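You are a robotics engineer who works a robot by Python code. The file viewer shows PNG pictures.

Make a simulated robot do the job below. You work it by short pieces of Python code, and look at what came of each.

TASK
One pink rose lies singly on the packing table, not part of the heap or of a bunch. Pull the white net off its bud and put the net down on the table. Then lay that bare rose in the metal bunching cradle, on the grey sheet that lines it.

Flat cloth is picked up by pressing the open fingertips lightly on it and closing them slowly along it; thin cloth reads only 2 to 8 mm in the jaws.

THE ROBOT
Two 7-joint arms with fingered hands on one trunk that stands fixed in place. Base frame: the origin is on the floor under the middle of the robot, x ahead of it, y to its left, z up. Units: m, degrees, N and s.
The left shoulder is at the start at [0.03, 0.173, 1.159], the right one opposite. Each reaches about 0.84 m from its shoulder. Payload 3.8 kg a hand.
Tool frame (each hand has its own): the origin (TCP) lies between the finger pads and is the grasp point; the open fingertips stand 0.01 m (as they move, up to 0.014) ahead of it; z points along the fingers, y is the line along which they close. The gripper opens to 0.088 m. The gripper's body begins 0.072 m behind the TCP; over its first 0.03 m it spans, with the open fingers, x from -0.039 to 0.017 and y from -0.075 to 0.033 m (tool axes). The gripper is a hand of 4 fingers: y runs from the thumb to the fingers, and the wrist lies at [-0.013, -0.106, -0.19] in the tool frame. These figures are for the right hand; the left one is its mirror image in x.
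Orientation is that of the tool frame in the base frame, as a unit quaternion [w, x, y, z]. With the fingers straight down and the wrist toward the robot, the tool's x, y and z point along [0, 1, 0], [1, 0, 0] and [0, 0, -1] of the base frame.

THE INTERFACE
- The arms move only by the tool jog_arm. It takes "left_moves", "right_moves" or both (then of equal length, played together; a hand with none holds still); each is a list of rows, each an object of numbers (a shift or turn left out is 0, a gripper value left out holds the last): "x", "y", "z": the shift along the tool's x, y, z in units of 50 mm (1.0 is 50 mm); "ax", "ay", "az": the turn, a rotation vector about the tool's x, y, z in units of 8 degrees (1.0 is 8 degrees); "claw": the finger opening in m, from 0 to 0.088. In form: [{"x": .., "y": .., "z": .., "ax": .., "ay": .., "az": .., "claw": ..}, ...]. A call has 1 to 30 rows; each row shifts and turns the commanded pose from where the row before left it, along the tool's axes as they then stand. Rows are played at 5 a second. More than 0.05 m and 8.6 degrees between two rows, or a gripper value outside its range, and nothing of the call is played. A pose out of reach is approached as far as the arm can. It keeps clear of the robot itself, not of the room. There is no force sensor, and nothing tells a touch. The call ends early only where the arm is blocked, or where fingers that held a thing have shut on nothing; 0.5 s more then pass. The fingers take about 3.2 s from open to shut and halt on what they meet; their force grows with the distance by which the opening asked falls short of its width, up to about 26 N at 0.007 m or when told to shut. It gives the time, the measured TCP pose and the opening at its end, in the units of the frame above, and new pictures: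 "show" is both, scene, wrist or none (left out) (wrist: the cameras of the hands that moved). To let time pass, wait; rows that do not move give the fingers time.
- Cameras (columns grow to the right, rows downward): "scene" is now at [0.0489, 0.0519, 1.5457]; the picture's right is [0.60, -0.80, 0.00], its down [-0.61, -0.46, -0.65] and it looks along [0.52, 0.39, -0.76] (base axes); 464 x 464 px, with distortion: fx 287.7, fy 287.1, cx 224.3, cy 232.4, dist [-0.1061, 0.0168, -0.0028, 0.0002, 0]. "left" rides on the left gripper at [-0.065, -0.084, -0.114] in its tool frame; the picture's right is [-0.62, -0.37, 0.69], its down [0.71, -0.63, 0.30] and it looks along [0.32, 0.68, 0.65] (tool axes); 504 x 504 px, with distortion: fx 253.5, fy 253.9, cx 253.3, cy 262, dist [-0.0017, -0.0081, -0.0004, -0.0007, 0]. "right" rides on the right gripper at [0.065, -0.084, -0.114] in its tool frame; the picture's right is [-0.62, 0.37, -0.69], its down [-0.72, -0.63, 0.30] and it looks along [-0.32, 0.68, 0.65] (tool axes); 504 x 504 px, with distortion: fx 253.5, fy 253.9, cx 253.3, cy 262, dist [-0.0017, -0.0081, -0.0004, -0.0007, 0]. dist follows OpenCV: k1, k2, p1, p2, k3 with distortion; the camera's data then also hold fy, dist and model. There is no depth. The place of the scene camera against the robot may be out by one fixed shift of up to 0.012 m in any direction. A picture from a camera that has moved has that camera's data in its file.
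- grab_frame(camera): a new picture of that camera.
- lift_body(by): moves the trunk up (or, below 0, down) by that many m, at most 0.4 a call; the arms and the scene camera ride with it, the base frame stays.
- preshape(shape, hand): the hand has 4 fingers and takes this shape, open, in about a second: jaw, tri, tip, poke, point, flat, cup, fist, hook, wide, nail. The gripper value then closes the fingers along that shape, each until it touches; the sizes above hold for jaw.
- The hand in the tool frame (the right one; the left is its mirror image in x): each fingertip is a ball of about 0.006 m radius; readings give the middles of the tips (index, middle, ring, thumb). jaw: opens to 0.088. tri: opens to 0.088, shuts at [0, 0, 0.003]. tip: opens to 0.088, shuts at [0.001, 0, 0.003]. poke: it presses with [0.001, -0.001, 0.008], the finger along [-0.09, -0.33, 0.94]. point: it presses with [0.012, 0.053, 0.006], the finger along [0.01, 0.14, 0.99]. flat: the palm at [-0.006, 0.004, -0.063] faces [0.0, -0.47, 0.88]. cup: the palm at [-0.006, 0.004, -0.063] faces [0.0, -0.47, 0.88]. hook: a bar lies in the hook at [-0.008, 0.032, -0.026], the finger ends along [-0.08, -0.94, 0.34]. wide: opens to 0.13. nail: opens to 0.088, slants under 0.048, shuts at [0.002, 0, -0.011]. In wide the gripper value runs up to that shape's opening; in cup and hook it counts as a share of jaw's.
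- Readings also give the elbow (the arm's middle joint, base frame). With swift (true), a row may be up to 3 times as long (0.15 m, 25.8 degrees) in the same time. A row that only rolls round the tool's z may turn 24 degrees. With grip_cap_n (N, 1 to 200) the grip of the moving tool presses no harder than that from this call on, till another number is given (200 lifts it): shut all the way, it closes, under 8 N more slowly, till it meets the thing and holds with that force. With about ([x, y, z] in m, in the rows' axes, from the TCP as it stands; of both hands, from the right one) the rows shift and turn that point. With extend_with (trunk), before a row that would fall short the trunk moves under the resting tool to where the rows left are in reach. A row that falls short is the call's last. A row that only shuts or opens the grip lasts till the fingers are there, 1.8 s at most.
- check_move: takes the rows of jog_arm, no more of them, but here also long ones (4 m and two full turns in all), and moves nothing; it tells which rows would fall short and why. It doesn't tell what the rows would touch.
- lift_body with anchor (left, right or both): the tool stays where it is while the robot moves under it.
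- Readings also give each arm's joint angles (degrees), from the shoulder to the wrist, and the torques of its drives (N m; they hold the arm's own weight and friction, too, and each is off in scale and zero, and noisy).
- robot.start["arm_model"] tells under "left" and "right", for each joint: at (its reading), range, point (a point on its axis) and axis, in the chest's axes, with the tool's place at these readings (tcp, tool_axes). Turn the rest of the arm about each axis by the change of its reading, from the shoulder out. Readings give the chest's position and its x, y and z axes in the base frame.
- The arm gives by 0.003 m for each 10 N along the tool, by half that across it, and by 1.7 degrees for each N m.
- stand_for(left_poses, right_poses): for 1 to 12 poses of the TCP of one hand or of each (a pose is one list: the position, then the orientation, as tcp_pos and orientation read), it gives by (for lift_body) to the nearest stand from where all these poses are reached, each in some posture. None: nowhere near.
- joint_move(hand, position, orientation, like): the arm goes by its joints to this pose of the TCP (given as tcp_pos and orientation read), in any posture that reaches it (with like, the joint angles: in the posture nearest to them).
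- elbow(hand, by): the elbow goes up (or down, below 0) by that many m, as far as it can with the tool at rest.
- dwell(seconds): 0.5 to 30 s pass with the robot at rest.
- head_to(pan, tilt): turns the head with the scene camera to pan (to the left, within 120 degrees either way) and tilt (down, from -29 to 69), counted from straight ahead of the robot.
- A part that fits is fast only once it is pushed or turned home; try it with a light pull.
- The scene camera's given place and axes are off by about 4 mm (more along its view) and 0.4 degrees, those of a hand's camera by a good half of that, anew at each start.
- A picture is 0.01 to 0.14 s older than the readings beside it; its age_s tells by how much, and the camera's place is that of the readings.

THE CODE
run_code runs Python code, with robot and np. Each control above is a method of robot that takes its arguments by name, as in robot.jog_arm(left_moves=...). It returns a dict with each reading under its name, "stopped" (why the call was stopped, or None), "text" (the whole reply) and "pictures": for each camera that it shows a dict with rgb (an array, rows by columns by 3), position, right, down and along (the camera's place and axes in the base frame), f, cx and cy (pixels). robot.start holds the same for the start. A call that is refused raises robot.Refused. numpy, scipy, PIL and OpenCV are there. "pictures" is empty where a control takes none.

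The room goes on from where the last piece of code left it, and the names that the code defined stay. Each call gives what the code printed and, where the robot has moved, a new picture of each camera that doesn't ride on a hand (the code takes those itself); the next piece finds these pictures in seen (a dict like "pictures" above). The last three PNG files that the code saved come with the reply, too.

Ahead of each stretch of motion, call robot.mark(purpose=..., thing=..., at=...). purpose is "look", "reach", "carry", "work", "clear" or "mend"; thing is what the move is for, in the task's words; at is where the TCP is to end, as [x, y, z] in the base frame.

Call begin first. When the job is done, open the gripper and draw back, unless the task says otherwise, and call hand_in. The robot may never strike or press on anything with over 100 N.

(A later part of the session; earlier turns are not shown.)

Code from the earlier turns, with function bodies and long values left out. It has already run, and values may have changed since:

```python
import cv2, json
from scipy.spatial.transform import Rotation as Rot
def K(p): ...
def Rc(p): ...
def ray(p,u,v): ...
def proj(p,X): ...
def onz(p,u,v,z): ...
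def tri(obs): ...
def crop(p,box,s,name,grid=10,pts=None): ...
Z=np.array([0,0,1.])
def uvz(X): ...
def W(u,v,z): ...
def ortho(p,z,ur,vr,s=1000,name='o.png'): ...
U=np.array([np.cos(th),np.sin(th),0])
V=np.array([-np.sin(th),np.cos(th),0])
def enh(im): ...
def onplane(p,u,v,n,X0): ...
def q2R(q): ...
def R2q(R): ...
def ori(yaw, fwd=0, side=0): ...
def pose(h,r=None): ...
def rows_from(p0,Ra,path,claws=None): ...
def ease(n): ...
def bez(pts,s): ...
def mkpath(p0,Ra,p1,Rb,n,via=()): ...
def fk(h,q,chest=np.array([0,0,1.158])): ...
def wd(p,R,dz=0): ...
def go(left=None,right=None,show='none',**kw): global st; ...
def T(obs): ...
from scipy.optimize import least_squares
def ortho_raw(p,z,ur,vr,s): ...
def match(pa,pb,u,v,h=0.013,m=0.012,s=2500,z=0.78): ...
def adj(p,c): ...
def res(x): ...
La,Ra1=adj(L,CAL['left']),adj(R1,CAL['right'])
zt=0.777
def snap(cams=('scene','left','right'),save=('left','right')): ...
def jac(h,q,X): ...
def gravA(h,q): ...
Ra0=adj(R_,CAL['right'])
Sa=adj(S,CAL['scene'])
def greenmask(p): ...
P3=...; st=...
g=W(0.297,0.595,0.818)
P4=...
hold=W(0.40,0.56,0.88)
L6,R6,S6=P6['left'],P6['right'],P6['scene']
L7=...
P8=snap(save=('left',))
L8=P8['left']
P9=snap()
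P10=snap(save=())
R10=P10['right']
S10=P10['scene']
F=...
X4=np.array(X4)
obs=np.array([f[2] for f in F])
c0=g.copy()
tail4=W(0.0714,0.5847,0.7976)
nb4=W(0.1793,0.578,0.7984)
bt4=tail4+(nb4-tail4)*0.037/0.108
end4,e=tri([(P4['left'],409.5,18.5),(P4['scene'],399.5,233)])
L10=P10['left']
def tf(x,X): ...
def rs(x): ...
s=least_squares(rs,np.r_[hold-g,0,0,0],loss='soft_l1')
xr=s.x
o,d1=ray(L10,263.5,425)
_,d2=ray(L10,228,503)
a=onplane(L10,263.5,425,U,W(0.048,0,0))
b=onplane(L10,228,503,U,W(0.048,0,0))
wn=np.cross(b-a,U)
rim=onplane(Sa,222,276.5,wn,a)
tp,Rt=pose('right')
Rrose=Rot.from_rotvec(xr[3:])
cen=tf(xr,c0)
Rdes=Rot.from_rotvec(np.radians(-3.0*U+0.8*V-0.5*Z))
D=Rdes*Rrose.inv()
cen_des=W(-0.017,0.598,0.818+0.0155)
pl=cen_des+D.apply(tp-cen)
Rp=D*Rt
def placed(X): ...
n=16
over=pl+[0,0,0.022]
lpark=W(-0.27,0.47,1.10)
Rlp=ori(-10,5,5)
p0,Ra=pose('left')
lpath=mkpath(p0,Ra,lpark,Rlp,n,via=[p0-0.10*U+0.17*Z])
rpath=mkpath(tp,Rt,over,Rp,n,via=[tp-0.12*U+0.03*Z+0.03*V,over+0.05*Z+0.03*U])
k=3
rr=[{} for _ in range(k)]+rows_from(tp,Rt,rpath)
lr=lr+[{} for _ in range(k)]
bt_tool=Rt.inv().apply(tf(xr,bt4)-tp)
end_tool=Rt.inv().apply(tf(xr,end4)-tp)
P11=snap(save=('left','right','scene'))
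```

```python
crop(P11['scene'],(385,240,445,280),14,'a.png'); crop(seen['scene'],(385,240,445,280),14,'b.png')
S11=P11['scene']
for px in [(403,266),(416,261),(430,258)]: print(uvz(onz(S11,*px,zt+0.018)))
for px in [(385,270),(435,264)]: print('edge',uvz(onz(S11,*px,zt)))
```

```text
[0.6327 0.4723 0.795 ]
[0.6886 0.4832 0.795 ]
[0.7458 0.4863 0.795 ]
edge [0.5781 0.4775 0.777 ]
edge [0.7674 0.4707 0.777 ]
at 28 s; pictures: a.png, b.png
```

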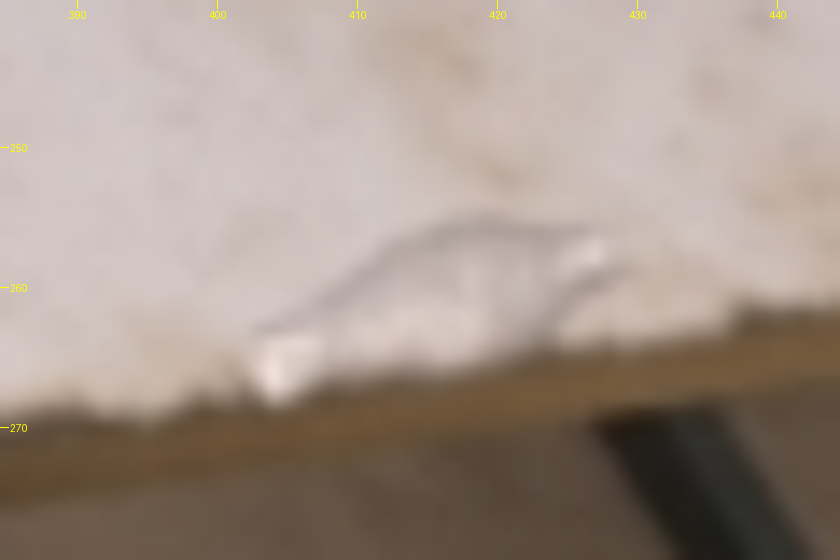

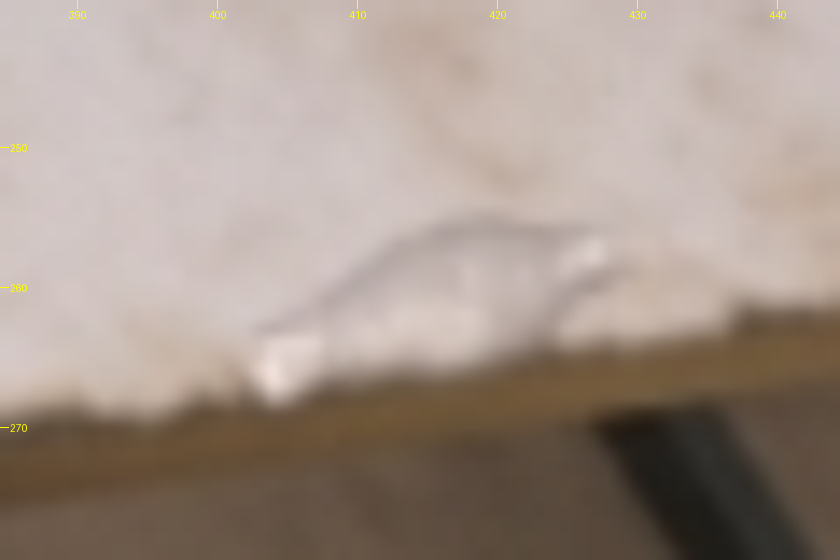

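```python
G=[robot.grab_frame(camera='scene') for _ in range(6)]
print(G[0]['text'],G[0]['taken'])
def shift(a,b,box):
    x0,y0,x1,y1=box
    A=cv2.GaussianBlur(a['rgb'].mean(-1).astype(np.float32),(0,0),0.7)[y0:y1,x0:x1].copy(); B=cv2.GaussianBlur(b['rgb'].mean(-1).astype(np.float32),(0,0),0.7)[y0:y1,x0:x1].copy()
    cc,M=cv2.findTransformECC(A,B,np.eye(2,3,dtype=np.float32),cv2.MOTION_TRANSLATION,(3,100,1e-6),None,1); return round(cc,3),M[:,2]
print(S11['age_s'],seen['scene'].get('age_s'),shift(S11,seen['scene'],(404,250,432,261)))
for r in G: p=r['pictures']['scene']; print(p['age_s'],shift(S11,p,(404,250,432,261)))
print('earlier',P9['right']['age_s'],R10['age_s'],shift(P9['right'],R10,(282,418,301,438)))
crop(P9['right'],(275,405,375,475),9,'a.png'); crop(P8['right'],(275,405,375,475),9,'b.png'); crop(P11['right'],(330,380,504,504),5,'c.png')
print(proj(P11['right'],W(0.69,0.484,0.795)),proj(S10,W(0.69,0.484,0.795)),proj(R10,W(0.64,0.475,0.795)))
```

```text
taken 
Traceback (most recent call last):
  File "code31", line 8, in <module>
    print(S11['age_s'],seen['scene'].get('age_s'),shift(S11,seen['scene'],(404,250,432,261)))
                                                  ~~~~~^^^^^^^^^^^^^^^^^^^^^^^^^^^^^^^^^^^^^
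  File "code31", line 7, in shift
    cc,M=cv2.findTransformECC(A,B,np.eye(2,3,dtype=np.float32),cv2.MOTION_TRANSLATION,(3,100,1e-6),None,1); return round(cc,3),M[:,2]
         ~~~~~~~~~~~~~~~~~~~~^^^^^^^^^^^^^^^^^^^^^^^^^^^^^^^^^^^^^^^^^^^^^^^^^^^^^^^^^^^^^^^^^^^^^^^^^^^^^
cv2.error: OpenCV(4.12.0) /io/opencv/modules/video/src/ecc.cpp:574: error: (-7:Iterations do not converge) NaN encountered. in function 'findTransformECC'
at 28 s; pictures: none, as the robot has not moved
```

```python
from scipy import ndimage as ndi
def shift(a,b,box):
    x0,y0,x1,y1=box
    A=ndi.gaussian_filter(a['rgb'].mean(-1),0.8); B=ndi.gaussian_filter(b['rgb'].mean(-1),0.8)
    yy,xx=np.mgrid[y0:y1,x0:x1]
    f=lambda x:(ndi.map_coordinates(B,[yy+x[1],xx+x[0]],order=3)*x[2]-A[y0:y1,x0:x1]).ravel()
    return least_squares(f,[0.01,0.01,1.],diff_step=1e-2).x
print(S11['age_s'],seen['scene'].get('age_s'),shift(S11,seen['scene'],(404,250,432,261)))
for r in G: p=r['pictures']['scene']; print(p['age_s'],shift(S11,p,(404,250,432,261)))
print('earlier',P9['right']['age_s'],R10['age_s'],shift(P9['right'],R10,(282,418,301,438)))
crop(P9['right'],(275,405,375,475),9,'a.png'); crop(P8['right'],(275,405,375,475),9,'b.png'); crop(P11['right'],(330,380,504,504),5,'c.png')
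print(proj(P11['right'],W(0.69,0.484,0.795)),proj(S10,W(0.69,0.484,0.795)),proj(R10,W(0.64,0.475,0.795)))
```

```text
0.1 0.1 [-0.0235  0.0076  1.0002]
0.1 [-0.0254  0.0138  0.9999]
0.1 [0.0066 0.0024 0.9997]
0.1 [-0.0029 -0.0023  0.9998]
0.1 [ 0.0088 -0.0175  0.9995]
0.1 [-0.0148  0.0029  0.9998]
0.1 [-0.0144 -0.0067  0.9994]
earlier 0.097 0.097 [-0.0086  0.0168  1.0202]
[[443.4302 622.9067]] [[416.3537 260.4606]] [[340.3448 643.0013]]
at 28 s; pictures: a.png, b.png, c.png
```

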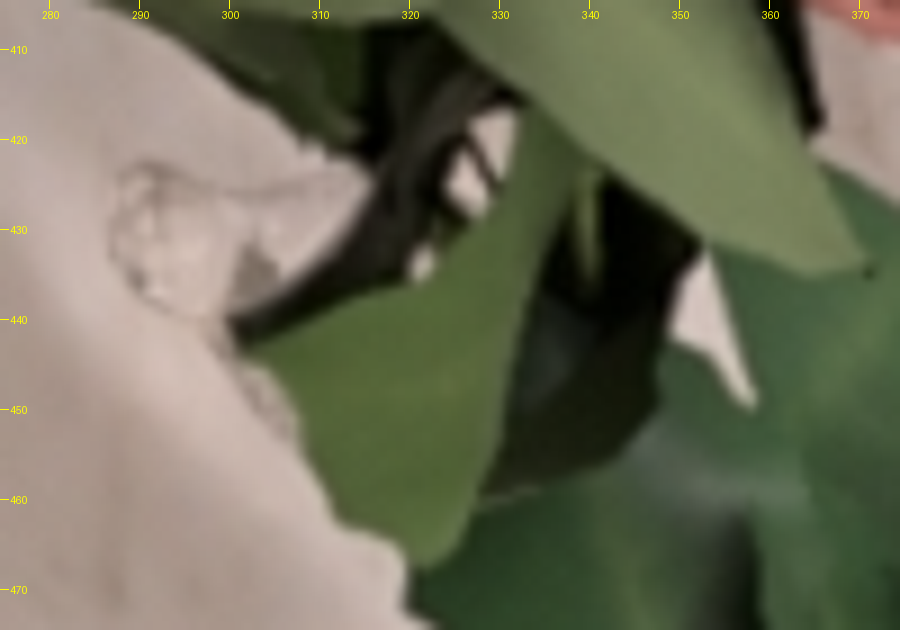

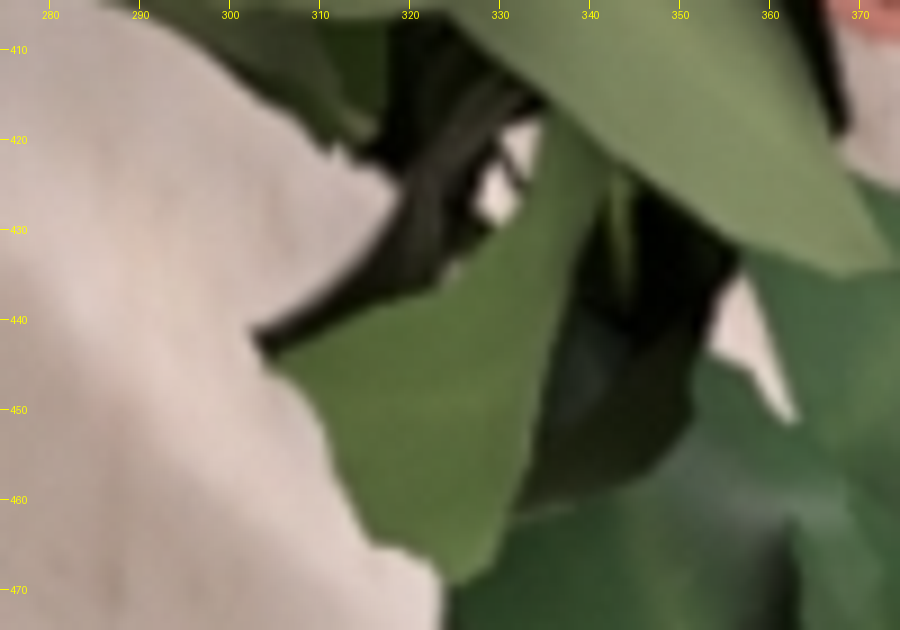

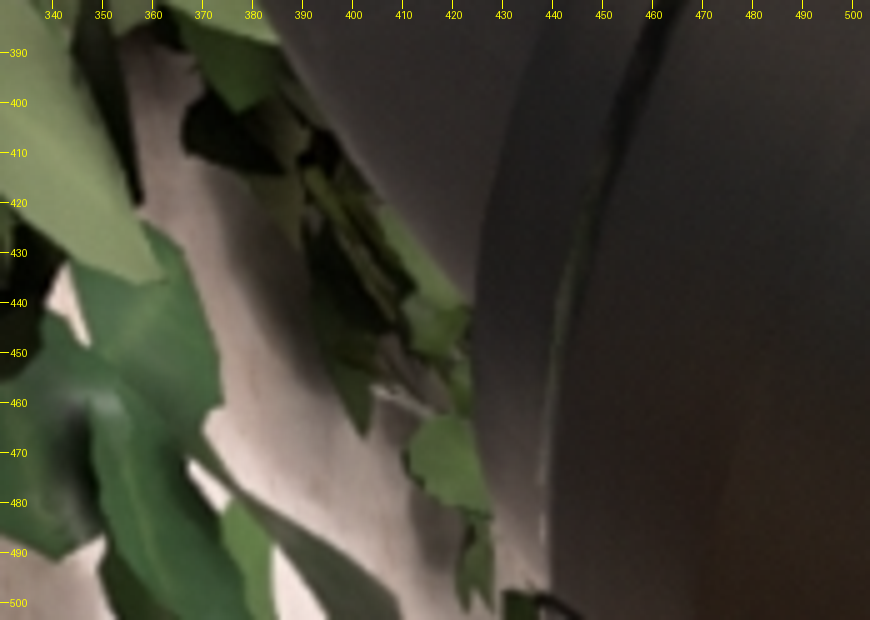

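```python
R11,L11=P11['right'],P11['left']
idx=[0,1,2,3,4,5,7,8,9]
obs=np.array([(109,24),(94,176),(121.5,204),(202,204),(259.5,218.5),(289,258),(292,440),(362,436),(181.5,133)])
def rs(x): return np.r_[(proj(R11,tf(x,X4[idx]))-obs).ravel(),proj(L11,tf(x,bt4))[0]-[363,281],2*(proj(S11,tf(x,end4))[0]-[317.3,243.5])]
s=least_squares(rs,np.r_[over-g,0,0,0],loss='soft_l1'); xr=s.x; print(uvz(xr[:3]),uvz(np.degrees(xr[3:])),s.fun.round(1))
print('bud tip',uvz(tf(xr,bt4)),'nb',uvz(tf(xr,nb4)),'end',uvz(tf(xr,end4)))
print('sheet left end',uvz(onz(L11,347,287.5,0.791)),uvz(onz(L11,378,309,0.791)))
avg=dict(S11); avg['rgb']=np.mean([r['pictures']['scene']['rgb'] for r in G],0).astype(np.uint8)
print('edge from R1',[uvz(onz(Ra1,*p,zt)) for p in [(0,408),(40,457),(78,503)]], 'R10',[uvz(onz(R10,*p,zt)) for p in [(0,447),(75,503)]])
crop(avg,(385,240,445,280),14,'a.png',pts=proj(S11,[W(u,0.468,zt) for u in np.arange(0.58,0.8,0.02)]+[W(0.695,0.487,0.795)]))
crop(L11,(320,220,430,350),7,'b.png')
```

```text
[-0.3151  0.0019  0.0364] [-1.3138  4.2616 -0.1883] [ 0.2  0.1  0.1 -0.2 -0.5 -1.4 -0.9  0.1  0.5  0.6 -1.1 -0.5  1.9  1.7
 -0.4  0.1  0.8  0.5 -1.4  0.3 -1.2 -2.2]
bud tip [-0.2078  0.5847  0.8487] nb [-0.137  0.58   0.844] end [0.3839 0.6096 0.7917]
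sheet left end [-0.2286  0.6327  0.791 ] [-0.2249  0.5644  0.791 ]
edge from R1 [array([0.2085, 0.4721, 0.777 ]), array([0.2433, 0.4722, 0.777 ]), array([0.2758, 0.472 , 0.777 ])] R10 [array([0.364 , 0.4728, 0.777 ]), array([0.4123, 0.4713, 0.777 ])]
at 28 s; pictures: a.png, b.png
```

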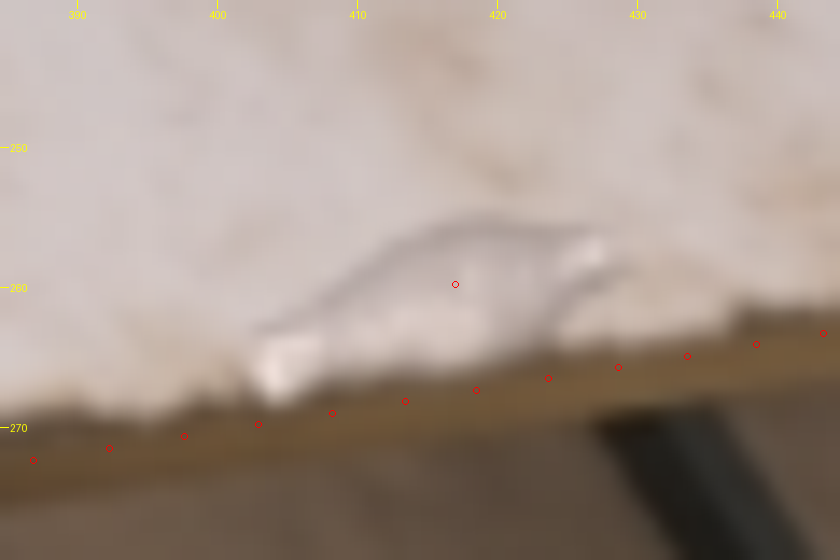

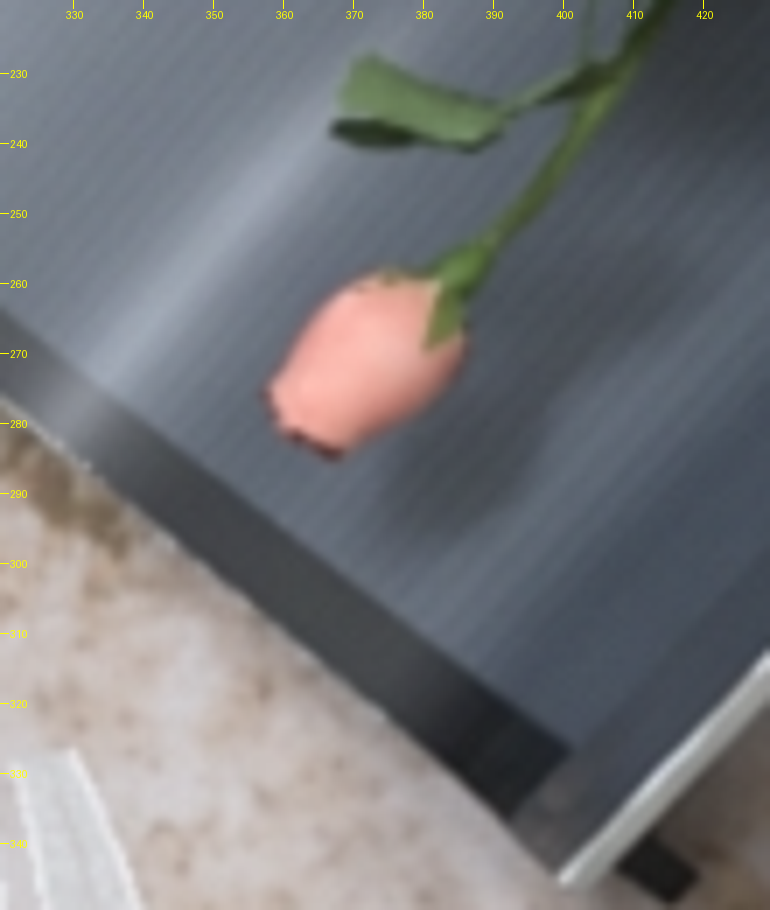

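```python
tp,Rt=pose('right')
Rrose=Rot.from_rotvec(xr[3:]); cen=tf(xr,c0)
Rdes=Rot.from_rotvec(np.radians(-1.0*U+1.8*V-0.2*Z))
D=Rdes*Rrose.inv(); cen_des=W(-0.018,0.598,0.818+0.016)
pl=cen_des+D.apply(tp-cen); Rp=D*Rt; print(uvz(pl),wd(pl,Rp))
rr=rows_from(tp,Rt,mkpath(tp,Rt,pl,Rp,4))
robot.mark(purpose='carry',thing='bare rose, onto the grey sheet in the bunching cradle',at=list(map(float,pl)))
go(right=rr)
P12=snap()
crop(P12['scene'],(385,240,445,280),14,'a.png'); print(shift(S11,P12['scene'],(404,250,432,261)),P12['scene']['position']-S11['position'])
```

```text
[-0.0182  0.5951  0.8345] 0.5984017943032878
t 29.1 stopped None chest [0.0011, 0.0007, 1.1601]
left [-0.271   0.4691  1.102 ] w 0.0826 q [-43.3, 17.5, -142.6, 130.5, -104.7, -52.9, 67.8]
right [-0.0169  0.5938  0.8334] w 0.0458 q [-62.5, 100.9, -17.6, 46.8, -47.2, 6.7, 59.4]
[-0.0052 -0.0215  1.0003] [-0.0003  0.0002  0.    ]
at 29 s; pictures: scene, left.png, right.png, a.png
```

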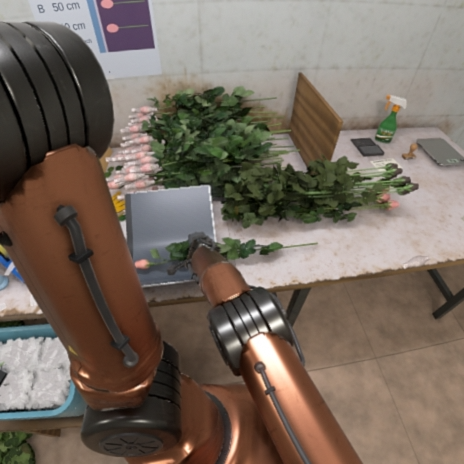

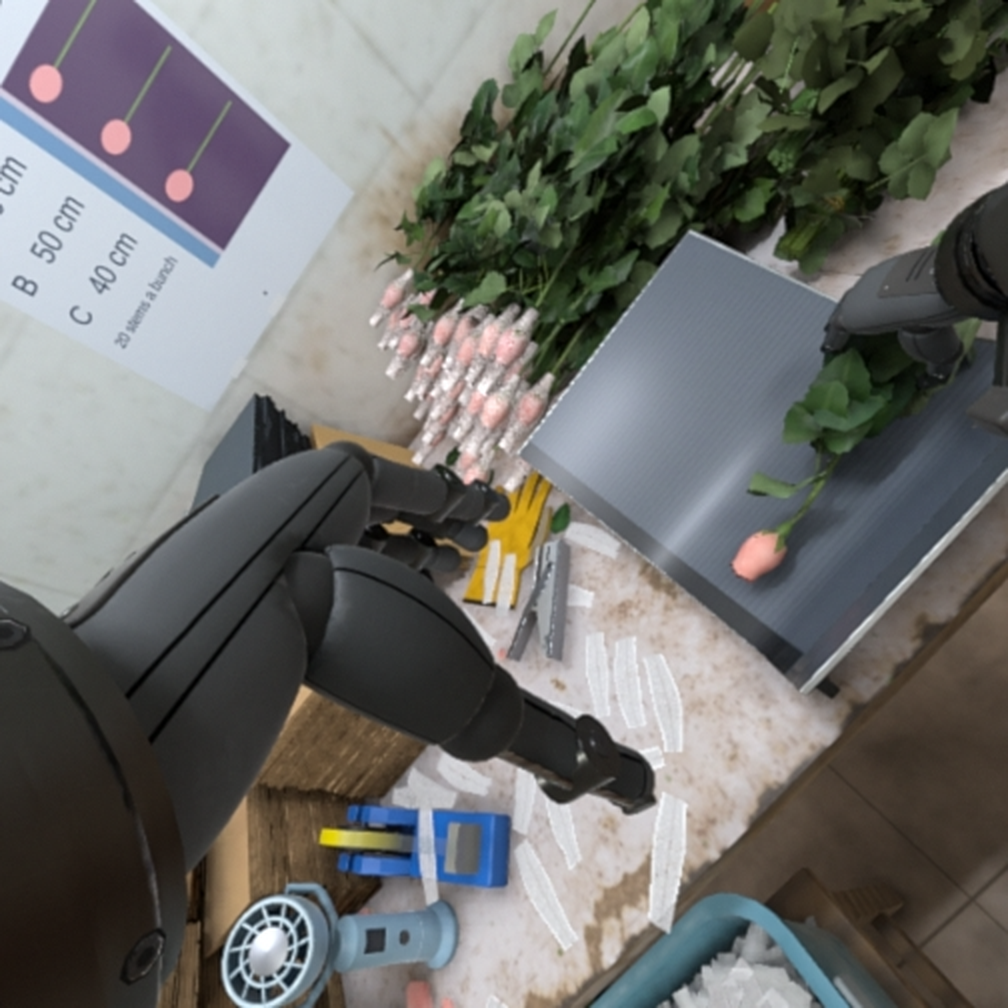

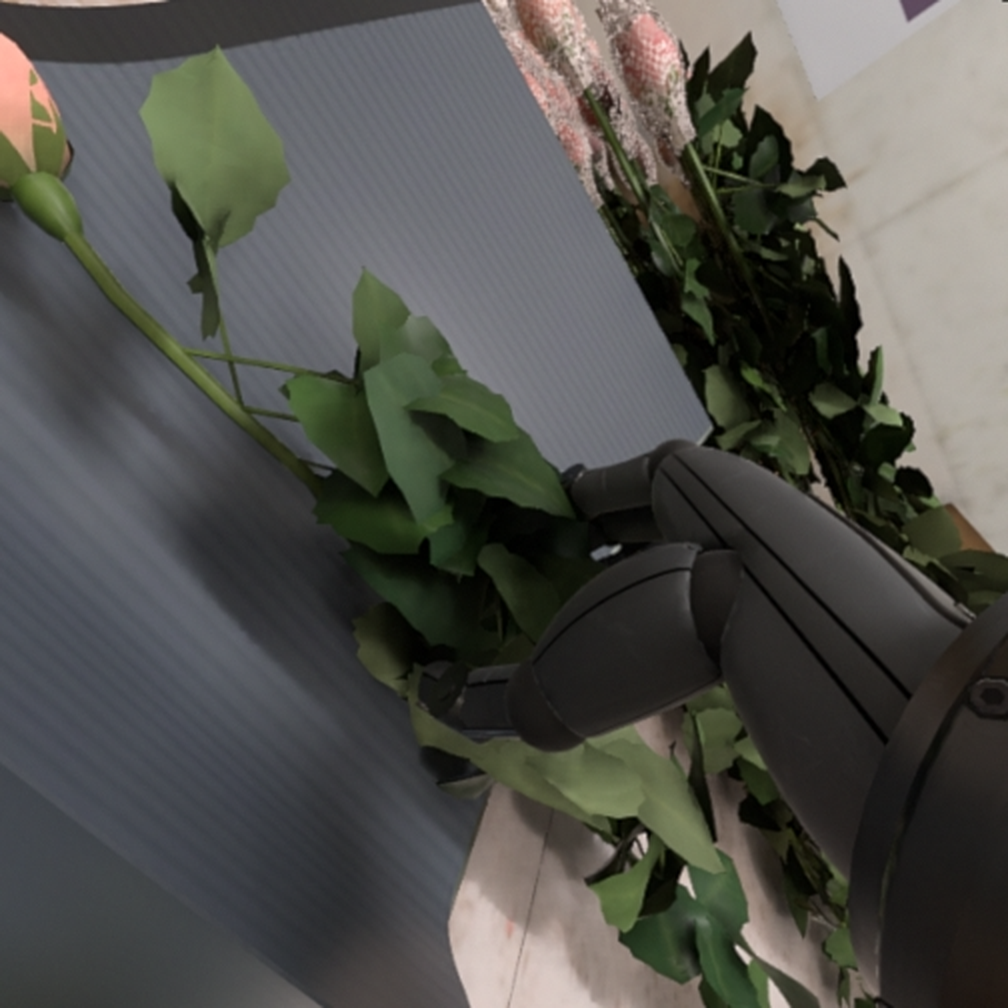

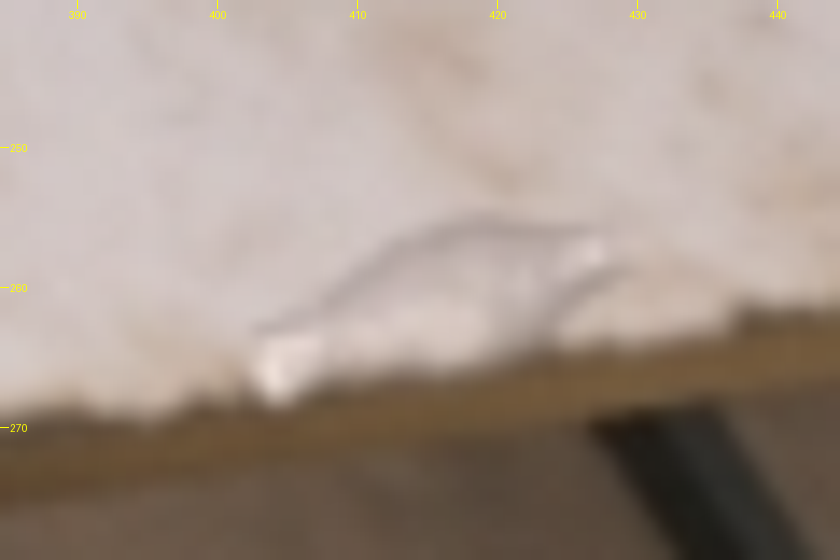

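```python
tp,Rt=pose('right')
back=W(0.06,0.51,1.02)
robot.mark(purpose='clear',thing='bare rose, let go on the grey sheet',at=list(map(float,back)))
rr=rows_from(tp,Rt,[(tp-0.0025*Z,Rt)])+[{'claw':0.098}]
go(right=rr)
P13=snap(); print(st['right_fingertips'])
```

```text
t 30.8 stopped None chest [0.0013, 0.0006, 1.1601]
left [-0.2707  0.4691  1.102 ] w 0.0826 q [-43.3, 17.5, -142.6, 130.5, -104.7, -52.9, 67.8]
right [-0.0158  0.5944  0.8308] w 0.1 q [-62.3, 101.4, -17.4, 46.0, -47.2, 6.9, 59.2]
[[0.0051, 0.0545, -0.001], [-0.0087, 0.0542, 0.0009], [-0.0232, 0.0545, -0.0025], [0.001, -0.0547, -0.0018]]
at 31 s; pictures: scene, left.png, right.png
```

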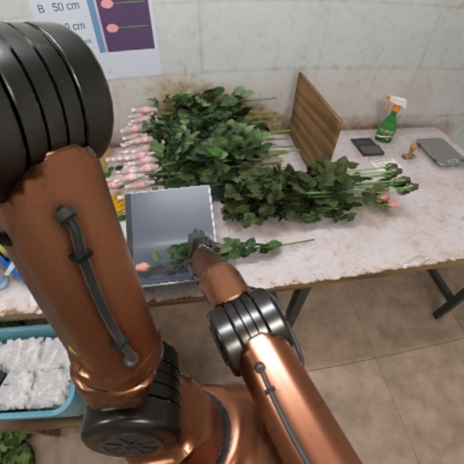

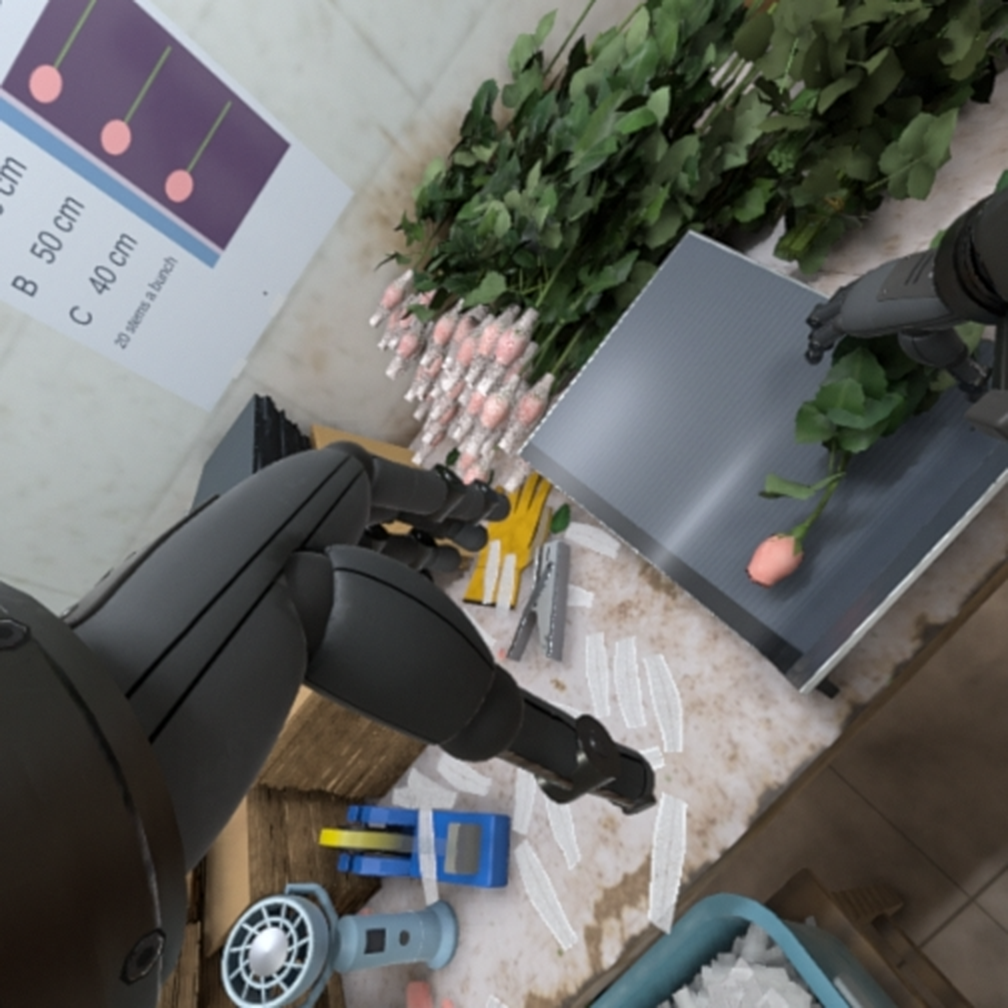

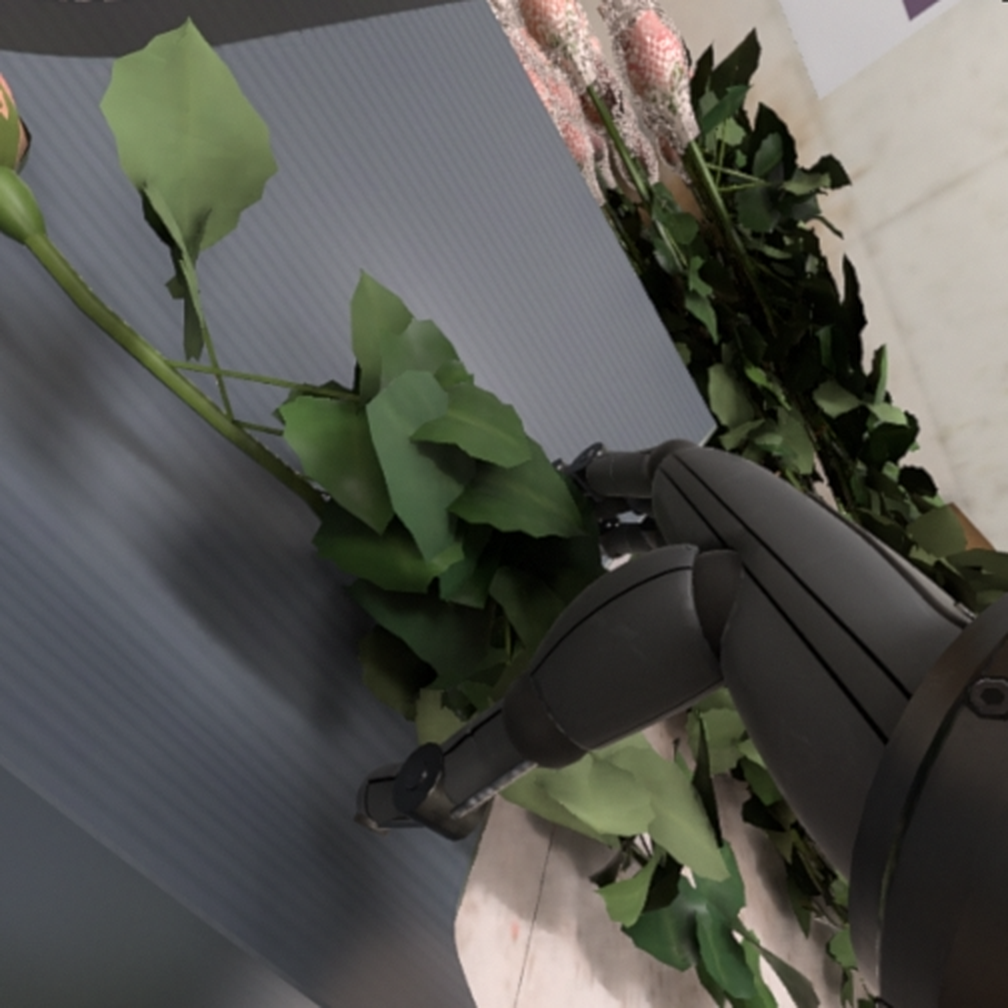

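```python
tp,Rt=pose('right')
rr=rows_from(tp,Rt,mkpath(tp,Rt,back,Rt,10,via=[tp+0.08*Z-0.004*V,tp+0.15*Z-0.015*V]))
c=robot.check_move(right_moves=rr)['text']; print(c)
if c.startswith('every row'):
    robot.mark(purpose='clear',thing='bare rose in the bunching cradle',at=list(map(float,back)))
    go(right=rr)
    P14=snap(save=('left','right','scene'))
    print(shift(S11,P14['scene'],(404,250,432,261)),shift(P13['left'],P14['left'],(370,260,405,298)))
```

```text
every row is in reach
right fingertips at the last pose, as now bent (base frame): [[0.433, 0.364, 1.032], [0.444, 0.355, 1.03], [0.454, 0.346, 1.035], [0.367, 0.278, 1.013]]
t 33.2 stopped None chest [0.0012, 0.0004, 1.1601]
left [-0.2706  0.4689  1.1021] w 0.0826 q [-43.3, 17.5, -142.6, 130.5, -104.7, -52.9, 67.9]
right [0.0596 0.5083 1.0204] w 0.1001 q [-69.6, 61.5, -24.5, 93.1, -46.6, -3.5, 53.8]
[  0.5919 -16.2652   1.0109] [-0.2569 -0.0129  1.06  ]
at 33 s; pictures: scene, scene.png, left.png, right.png
```

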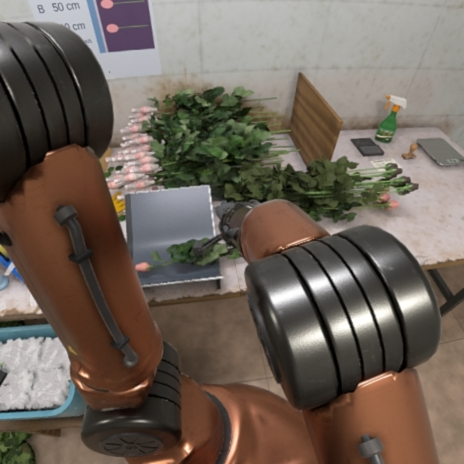

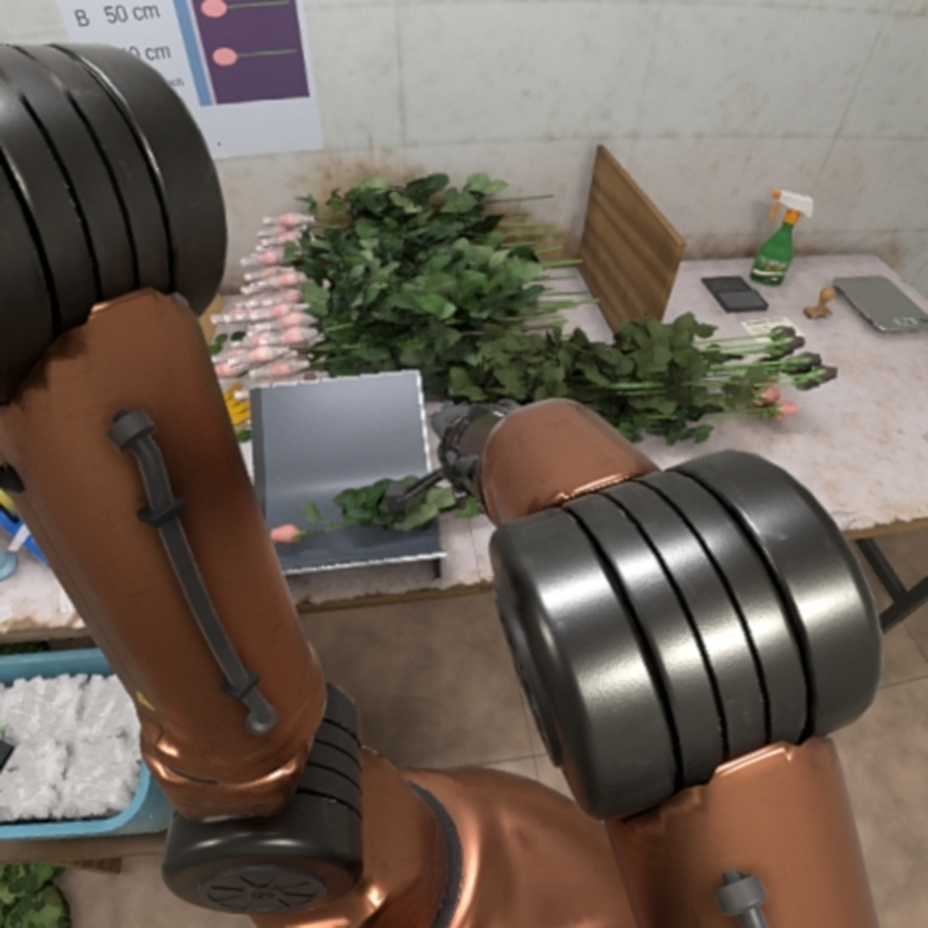

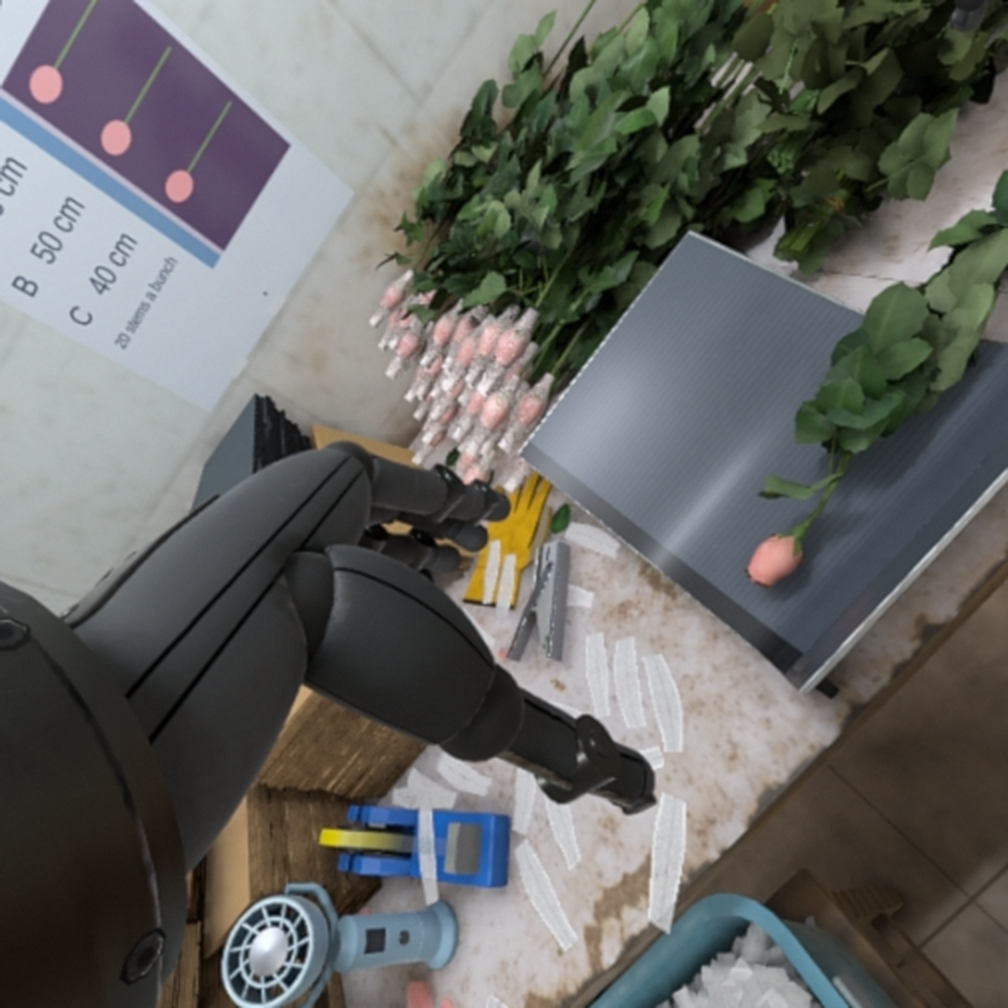

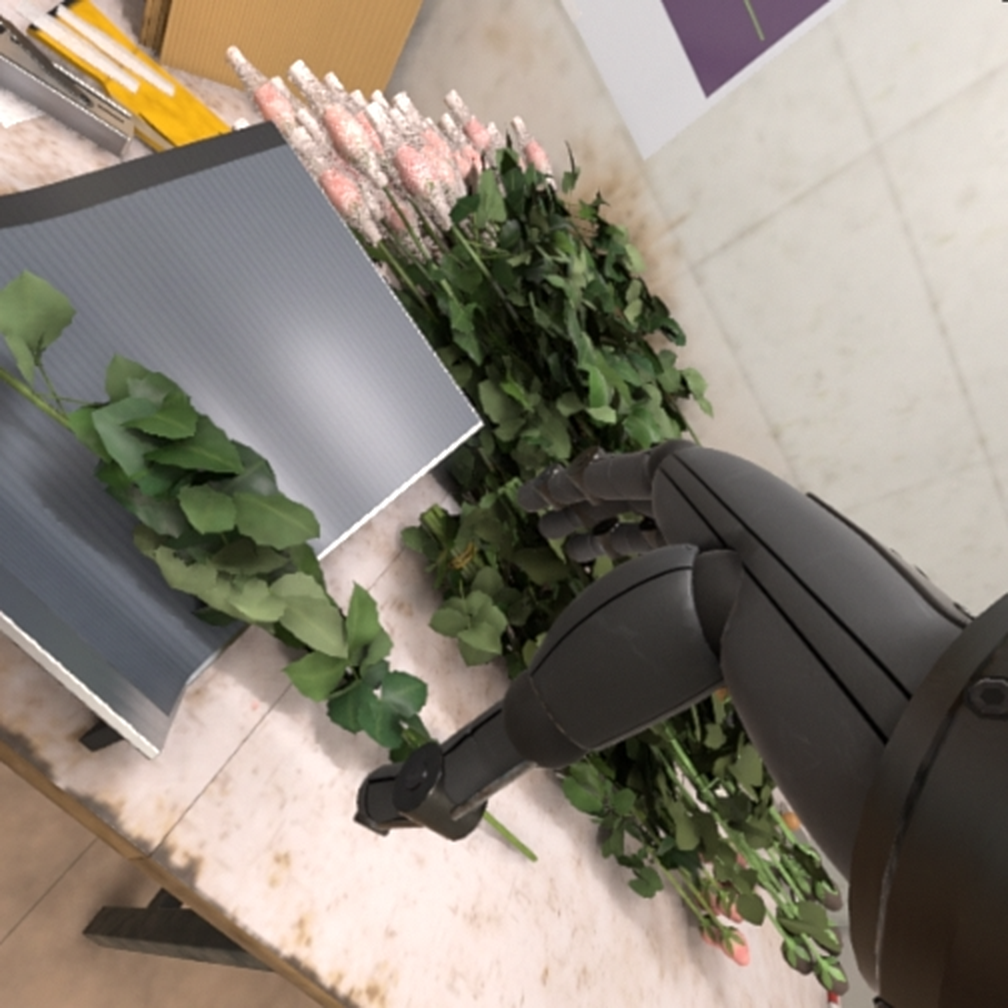

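```python
L14,R14,S14=P14['left'],P14['right'],P14['scene']
print('bud',T([(L14,387,280),(S14,142.5,267)]))
print('stem end',T([(R14,268,429.5),(P13['scene'],314.5,239.5)]))
print('2nd leaf tip',T([(R14,121.5,236),(P13['right'],292,267)]),'was',uvz(X4[5]))
print('small leaf tip',T([(R14,12.5,135),(P13['right'],94.5,9)]),'was',uvz(X4[0]))
print('net shift',shift(S11,P13['scene'],(404,250,432,261)),proj(R14,W(0.69,0.484,0.795)))
crop(P13['scene'],(385,240,445,280),14,'a.png')
```

```text
bud (array([-0.1823,  0.5684,  0.8237]), [0.0005, 0.0005])
stem end (array([0.3871, 0.6326, 0.7799]), [0.001, 0.001])
2nd leaf tip (array([-0.0251,  0.5993,  0.8723]), [0.0001, 0.0001]) was [0.2861 0.6053 0.8536]
small leaf tip (array([-0.1467,  0.5804,  0.8742]), [0.0002, 0.0002]) was [0.1608 0.5918 0.8481]
net shift [-0.0059 -0.0161  1.0005] [[348.1112 611.949 ]]
at 33 s; pictures: a.png
```

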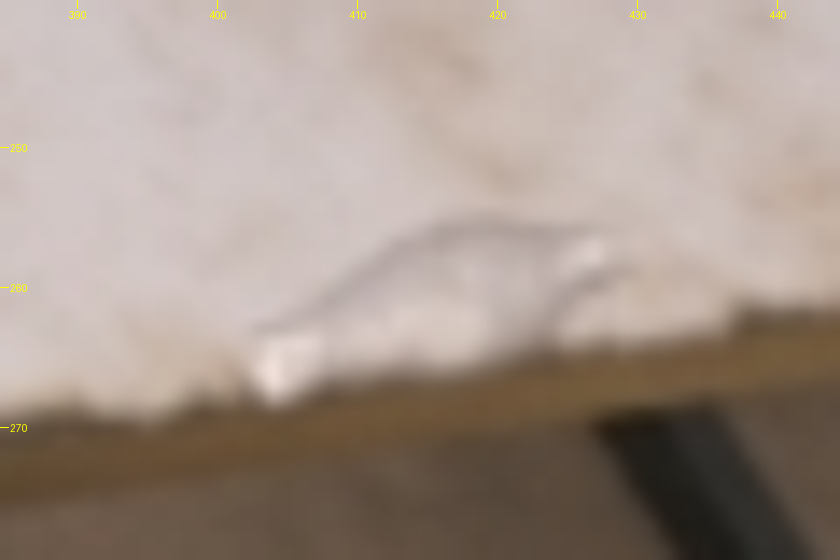

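```python
g2=W(-0.013,0.593,0.834); Rg2=ori(5,13,1); print(wd(g2,Rg2),wd(g2-0.05*U+0.004*V,Rg2))
tp,Rt=pose('right')
rr=rows_from(tp,Rt,mkpath(tp,Rt,g2,Rg2,12,via=[g2+0.13*Z-0.015*V,g2+0.06*Z-0.003*V]))
c=robot.check_move(right_moves=rr+rows_from(g2,Rg2,[(g2-0.052*U+0.004*V,Rg2)]))['text']; print(c)
if c.startswith('every row'):
    robot.mark(purpose='mend',thing='bare rose, tipped over the edge of the cradle',at=list(map(float,g2)))
    go(right=rr)
    if not st['stopped']:
        go(right=[{'claw':0.0}],grip_cap_n=10)
    P15=snap(); print(st['right_fingertips'])
```

```text
0.5887551210209726 0.6057729341352321
every row is in reach
right fingertips at the last pose, as now bent (base frame): [[0.407, 0.514, 0.848], [0.418, 0.506, 0.846], [0.428, 0.496, 0.85], [0.341, 0.429, 0.824]]
t 36.1 stopped None chest [0.0013, 0.0006, 1.1601]
left [-0.2707  0.4691  1.102 ] w 0.0826 q [-43.3, 17.5, -142.6, 130.5, -104.7, -52.9, 67.8]
right [-0.0138  0.594   0.8343] w 0.1001 q [-66.6, 101.5, -26.8, 50.7, -36.1, -0.9, 59.0]
t 38.9 stopped None chest [0.0013, 0.0006, 1.1601]
left [-0.2708  0.469   1.102 ] w 0.0826 q [-43.3, 17.5, -142.6, 130.5, -104.7, -52.9, 67.8]
right [-0.0136  0.5933  0.8344] w 0.0373 q [-66.6, 101.4, -26.8, 50.8, -36.0, -1.0, 59.0]
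[[0.0053, 0.021, 0.0033], [-0.0089, 0.0213, 0.0027], [-0.0231, 0.0206, -0.0001], [0.0009, -0.0284, 0.0013]]
at 39 s; pictures: scene, left.png, right.png
```

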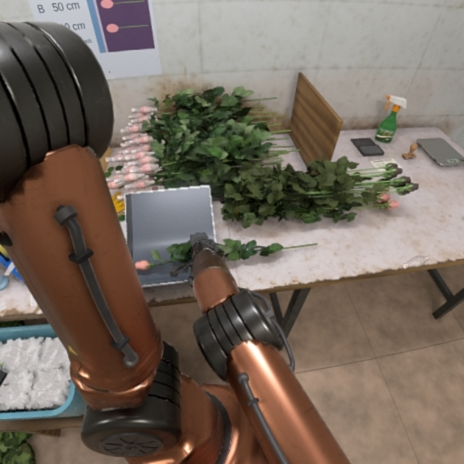

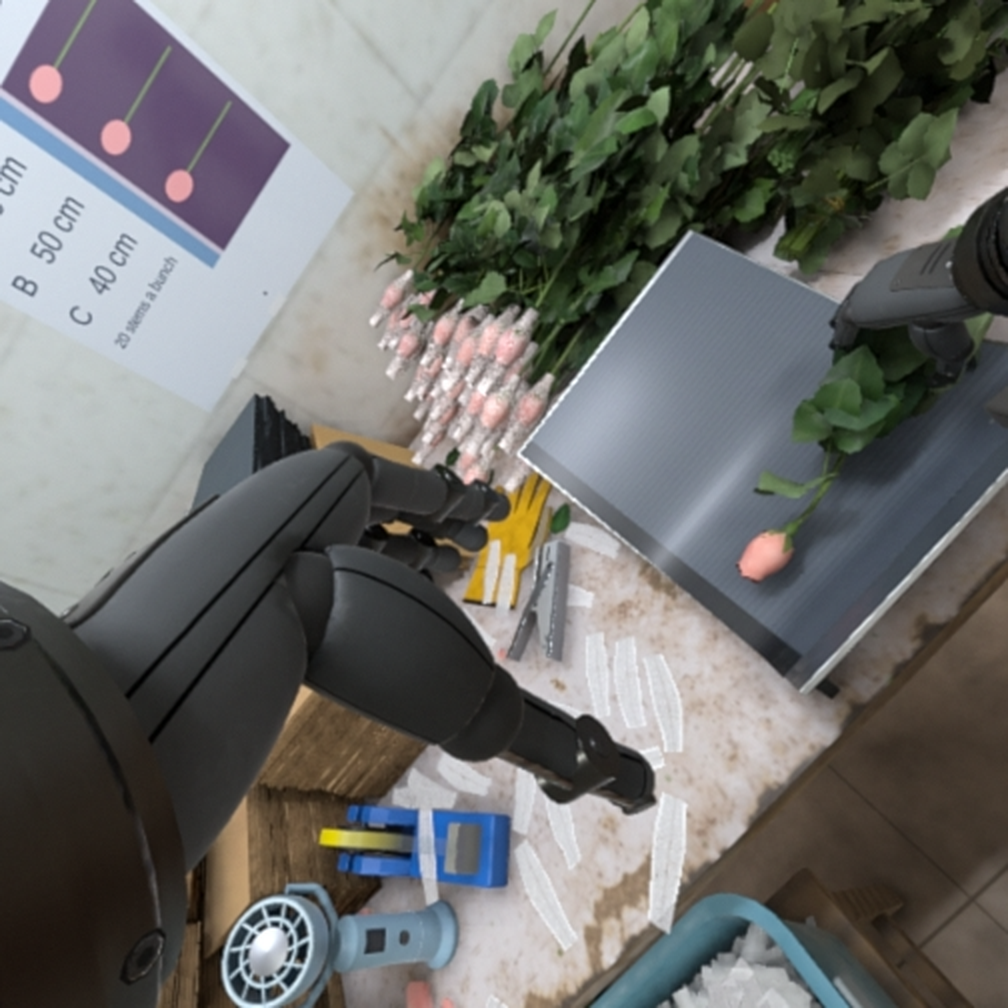

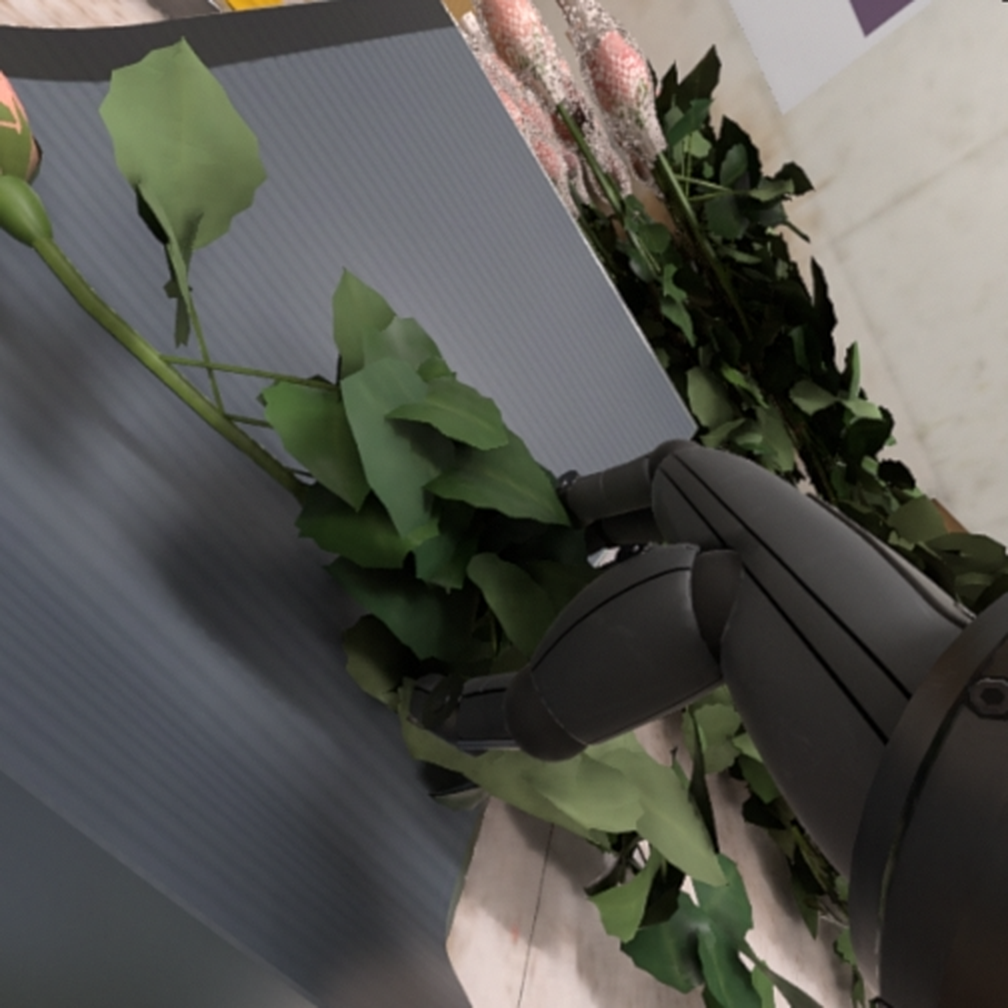

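```python
print('bud',T([(P15['left'],382.5,277.5),(P15['scene'],142,264.7)]))
tp,Rt=pose('right')
pl2=tp-0.044*U+0.004*V+0.000*Z; Rp2=Rot.from_rotvec(np.radians(-2.5)*V)*Rt
rr=rows_from(tp,Rt,mkpath(tp,Rt,pl2,Rp2,8,via=[tp+0.014*Z,pl2+0.014*Z]))
c=robot.check_move(right_moves=rr)['text']; print(c)
if c.startswith('every row'):
    robot.mark(purpose='mend',thing='bare rose, farther onto the grey sheet',at=list(map(float,pl2)))
    go(right=rr)
    if not st['stopped']:
        back=W(0.0,0.53,1.0)
        robot.mark(purpose='clear',thing='bare rose, let go on the grey sheet',at=list(map(float,back)))
        go(right=[{'claw':0.098}])
    P16=snap(save=('left','right','scene')); print(st['right_fingertips'])
```

```text
bud (array([-0.1834,  0.5748,  0.827 ]), [0.0004, 0.0004])
every row is in reach
right fingertips at the last pose, as now bent (base frame): [[0.392, 0.484, 0.836], [0.403, 0.475, 0.837], [0.412, 0.465, 0.841], [0.364, 0.444, 0.826]]
t 40.9 stopped None chest [0.0013, 0.0006, 1.1601]
left [-0.2707  0.4691  1.102 ] w 0.0826 q [-43.3, 17.5, -142.6, 130.5, -104.7, -53.0, 67.8]
right [-0.0592  0.5983  0.8351] w 0.036 q [-67.5, 106.0, -22.4, 39.1, -36.4, 9.4, 56.7]
t 42.3 stopped None chest [0.0013, 0.0006, 1.1601]
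left [-0.2707  0.4691  1.102 ] w 0.0826 q [-43.3, 17.5, -142.6, 130.5, -104.7, -52.9, 67.8]
right [-0.0592  0.5984  0.8354] w 0.0971 q [-67.6, 106.0, -22.4, 39.2, -36.4, 9.4, 56.8]
[[0.0042, 0.0545, -0.0002], [-0.0101, 0.0547, 0.0003], [-0.0232, 0.0556, -0.0024], [0.0, -0.0555, -0.001]]
at 42 s; pictures: scene, scene.png, left.png, right.png
```

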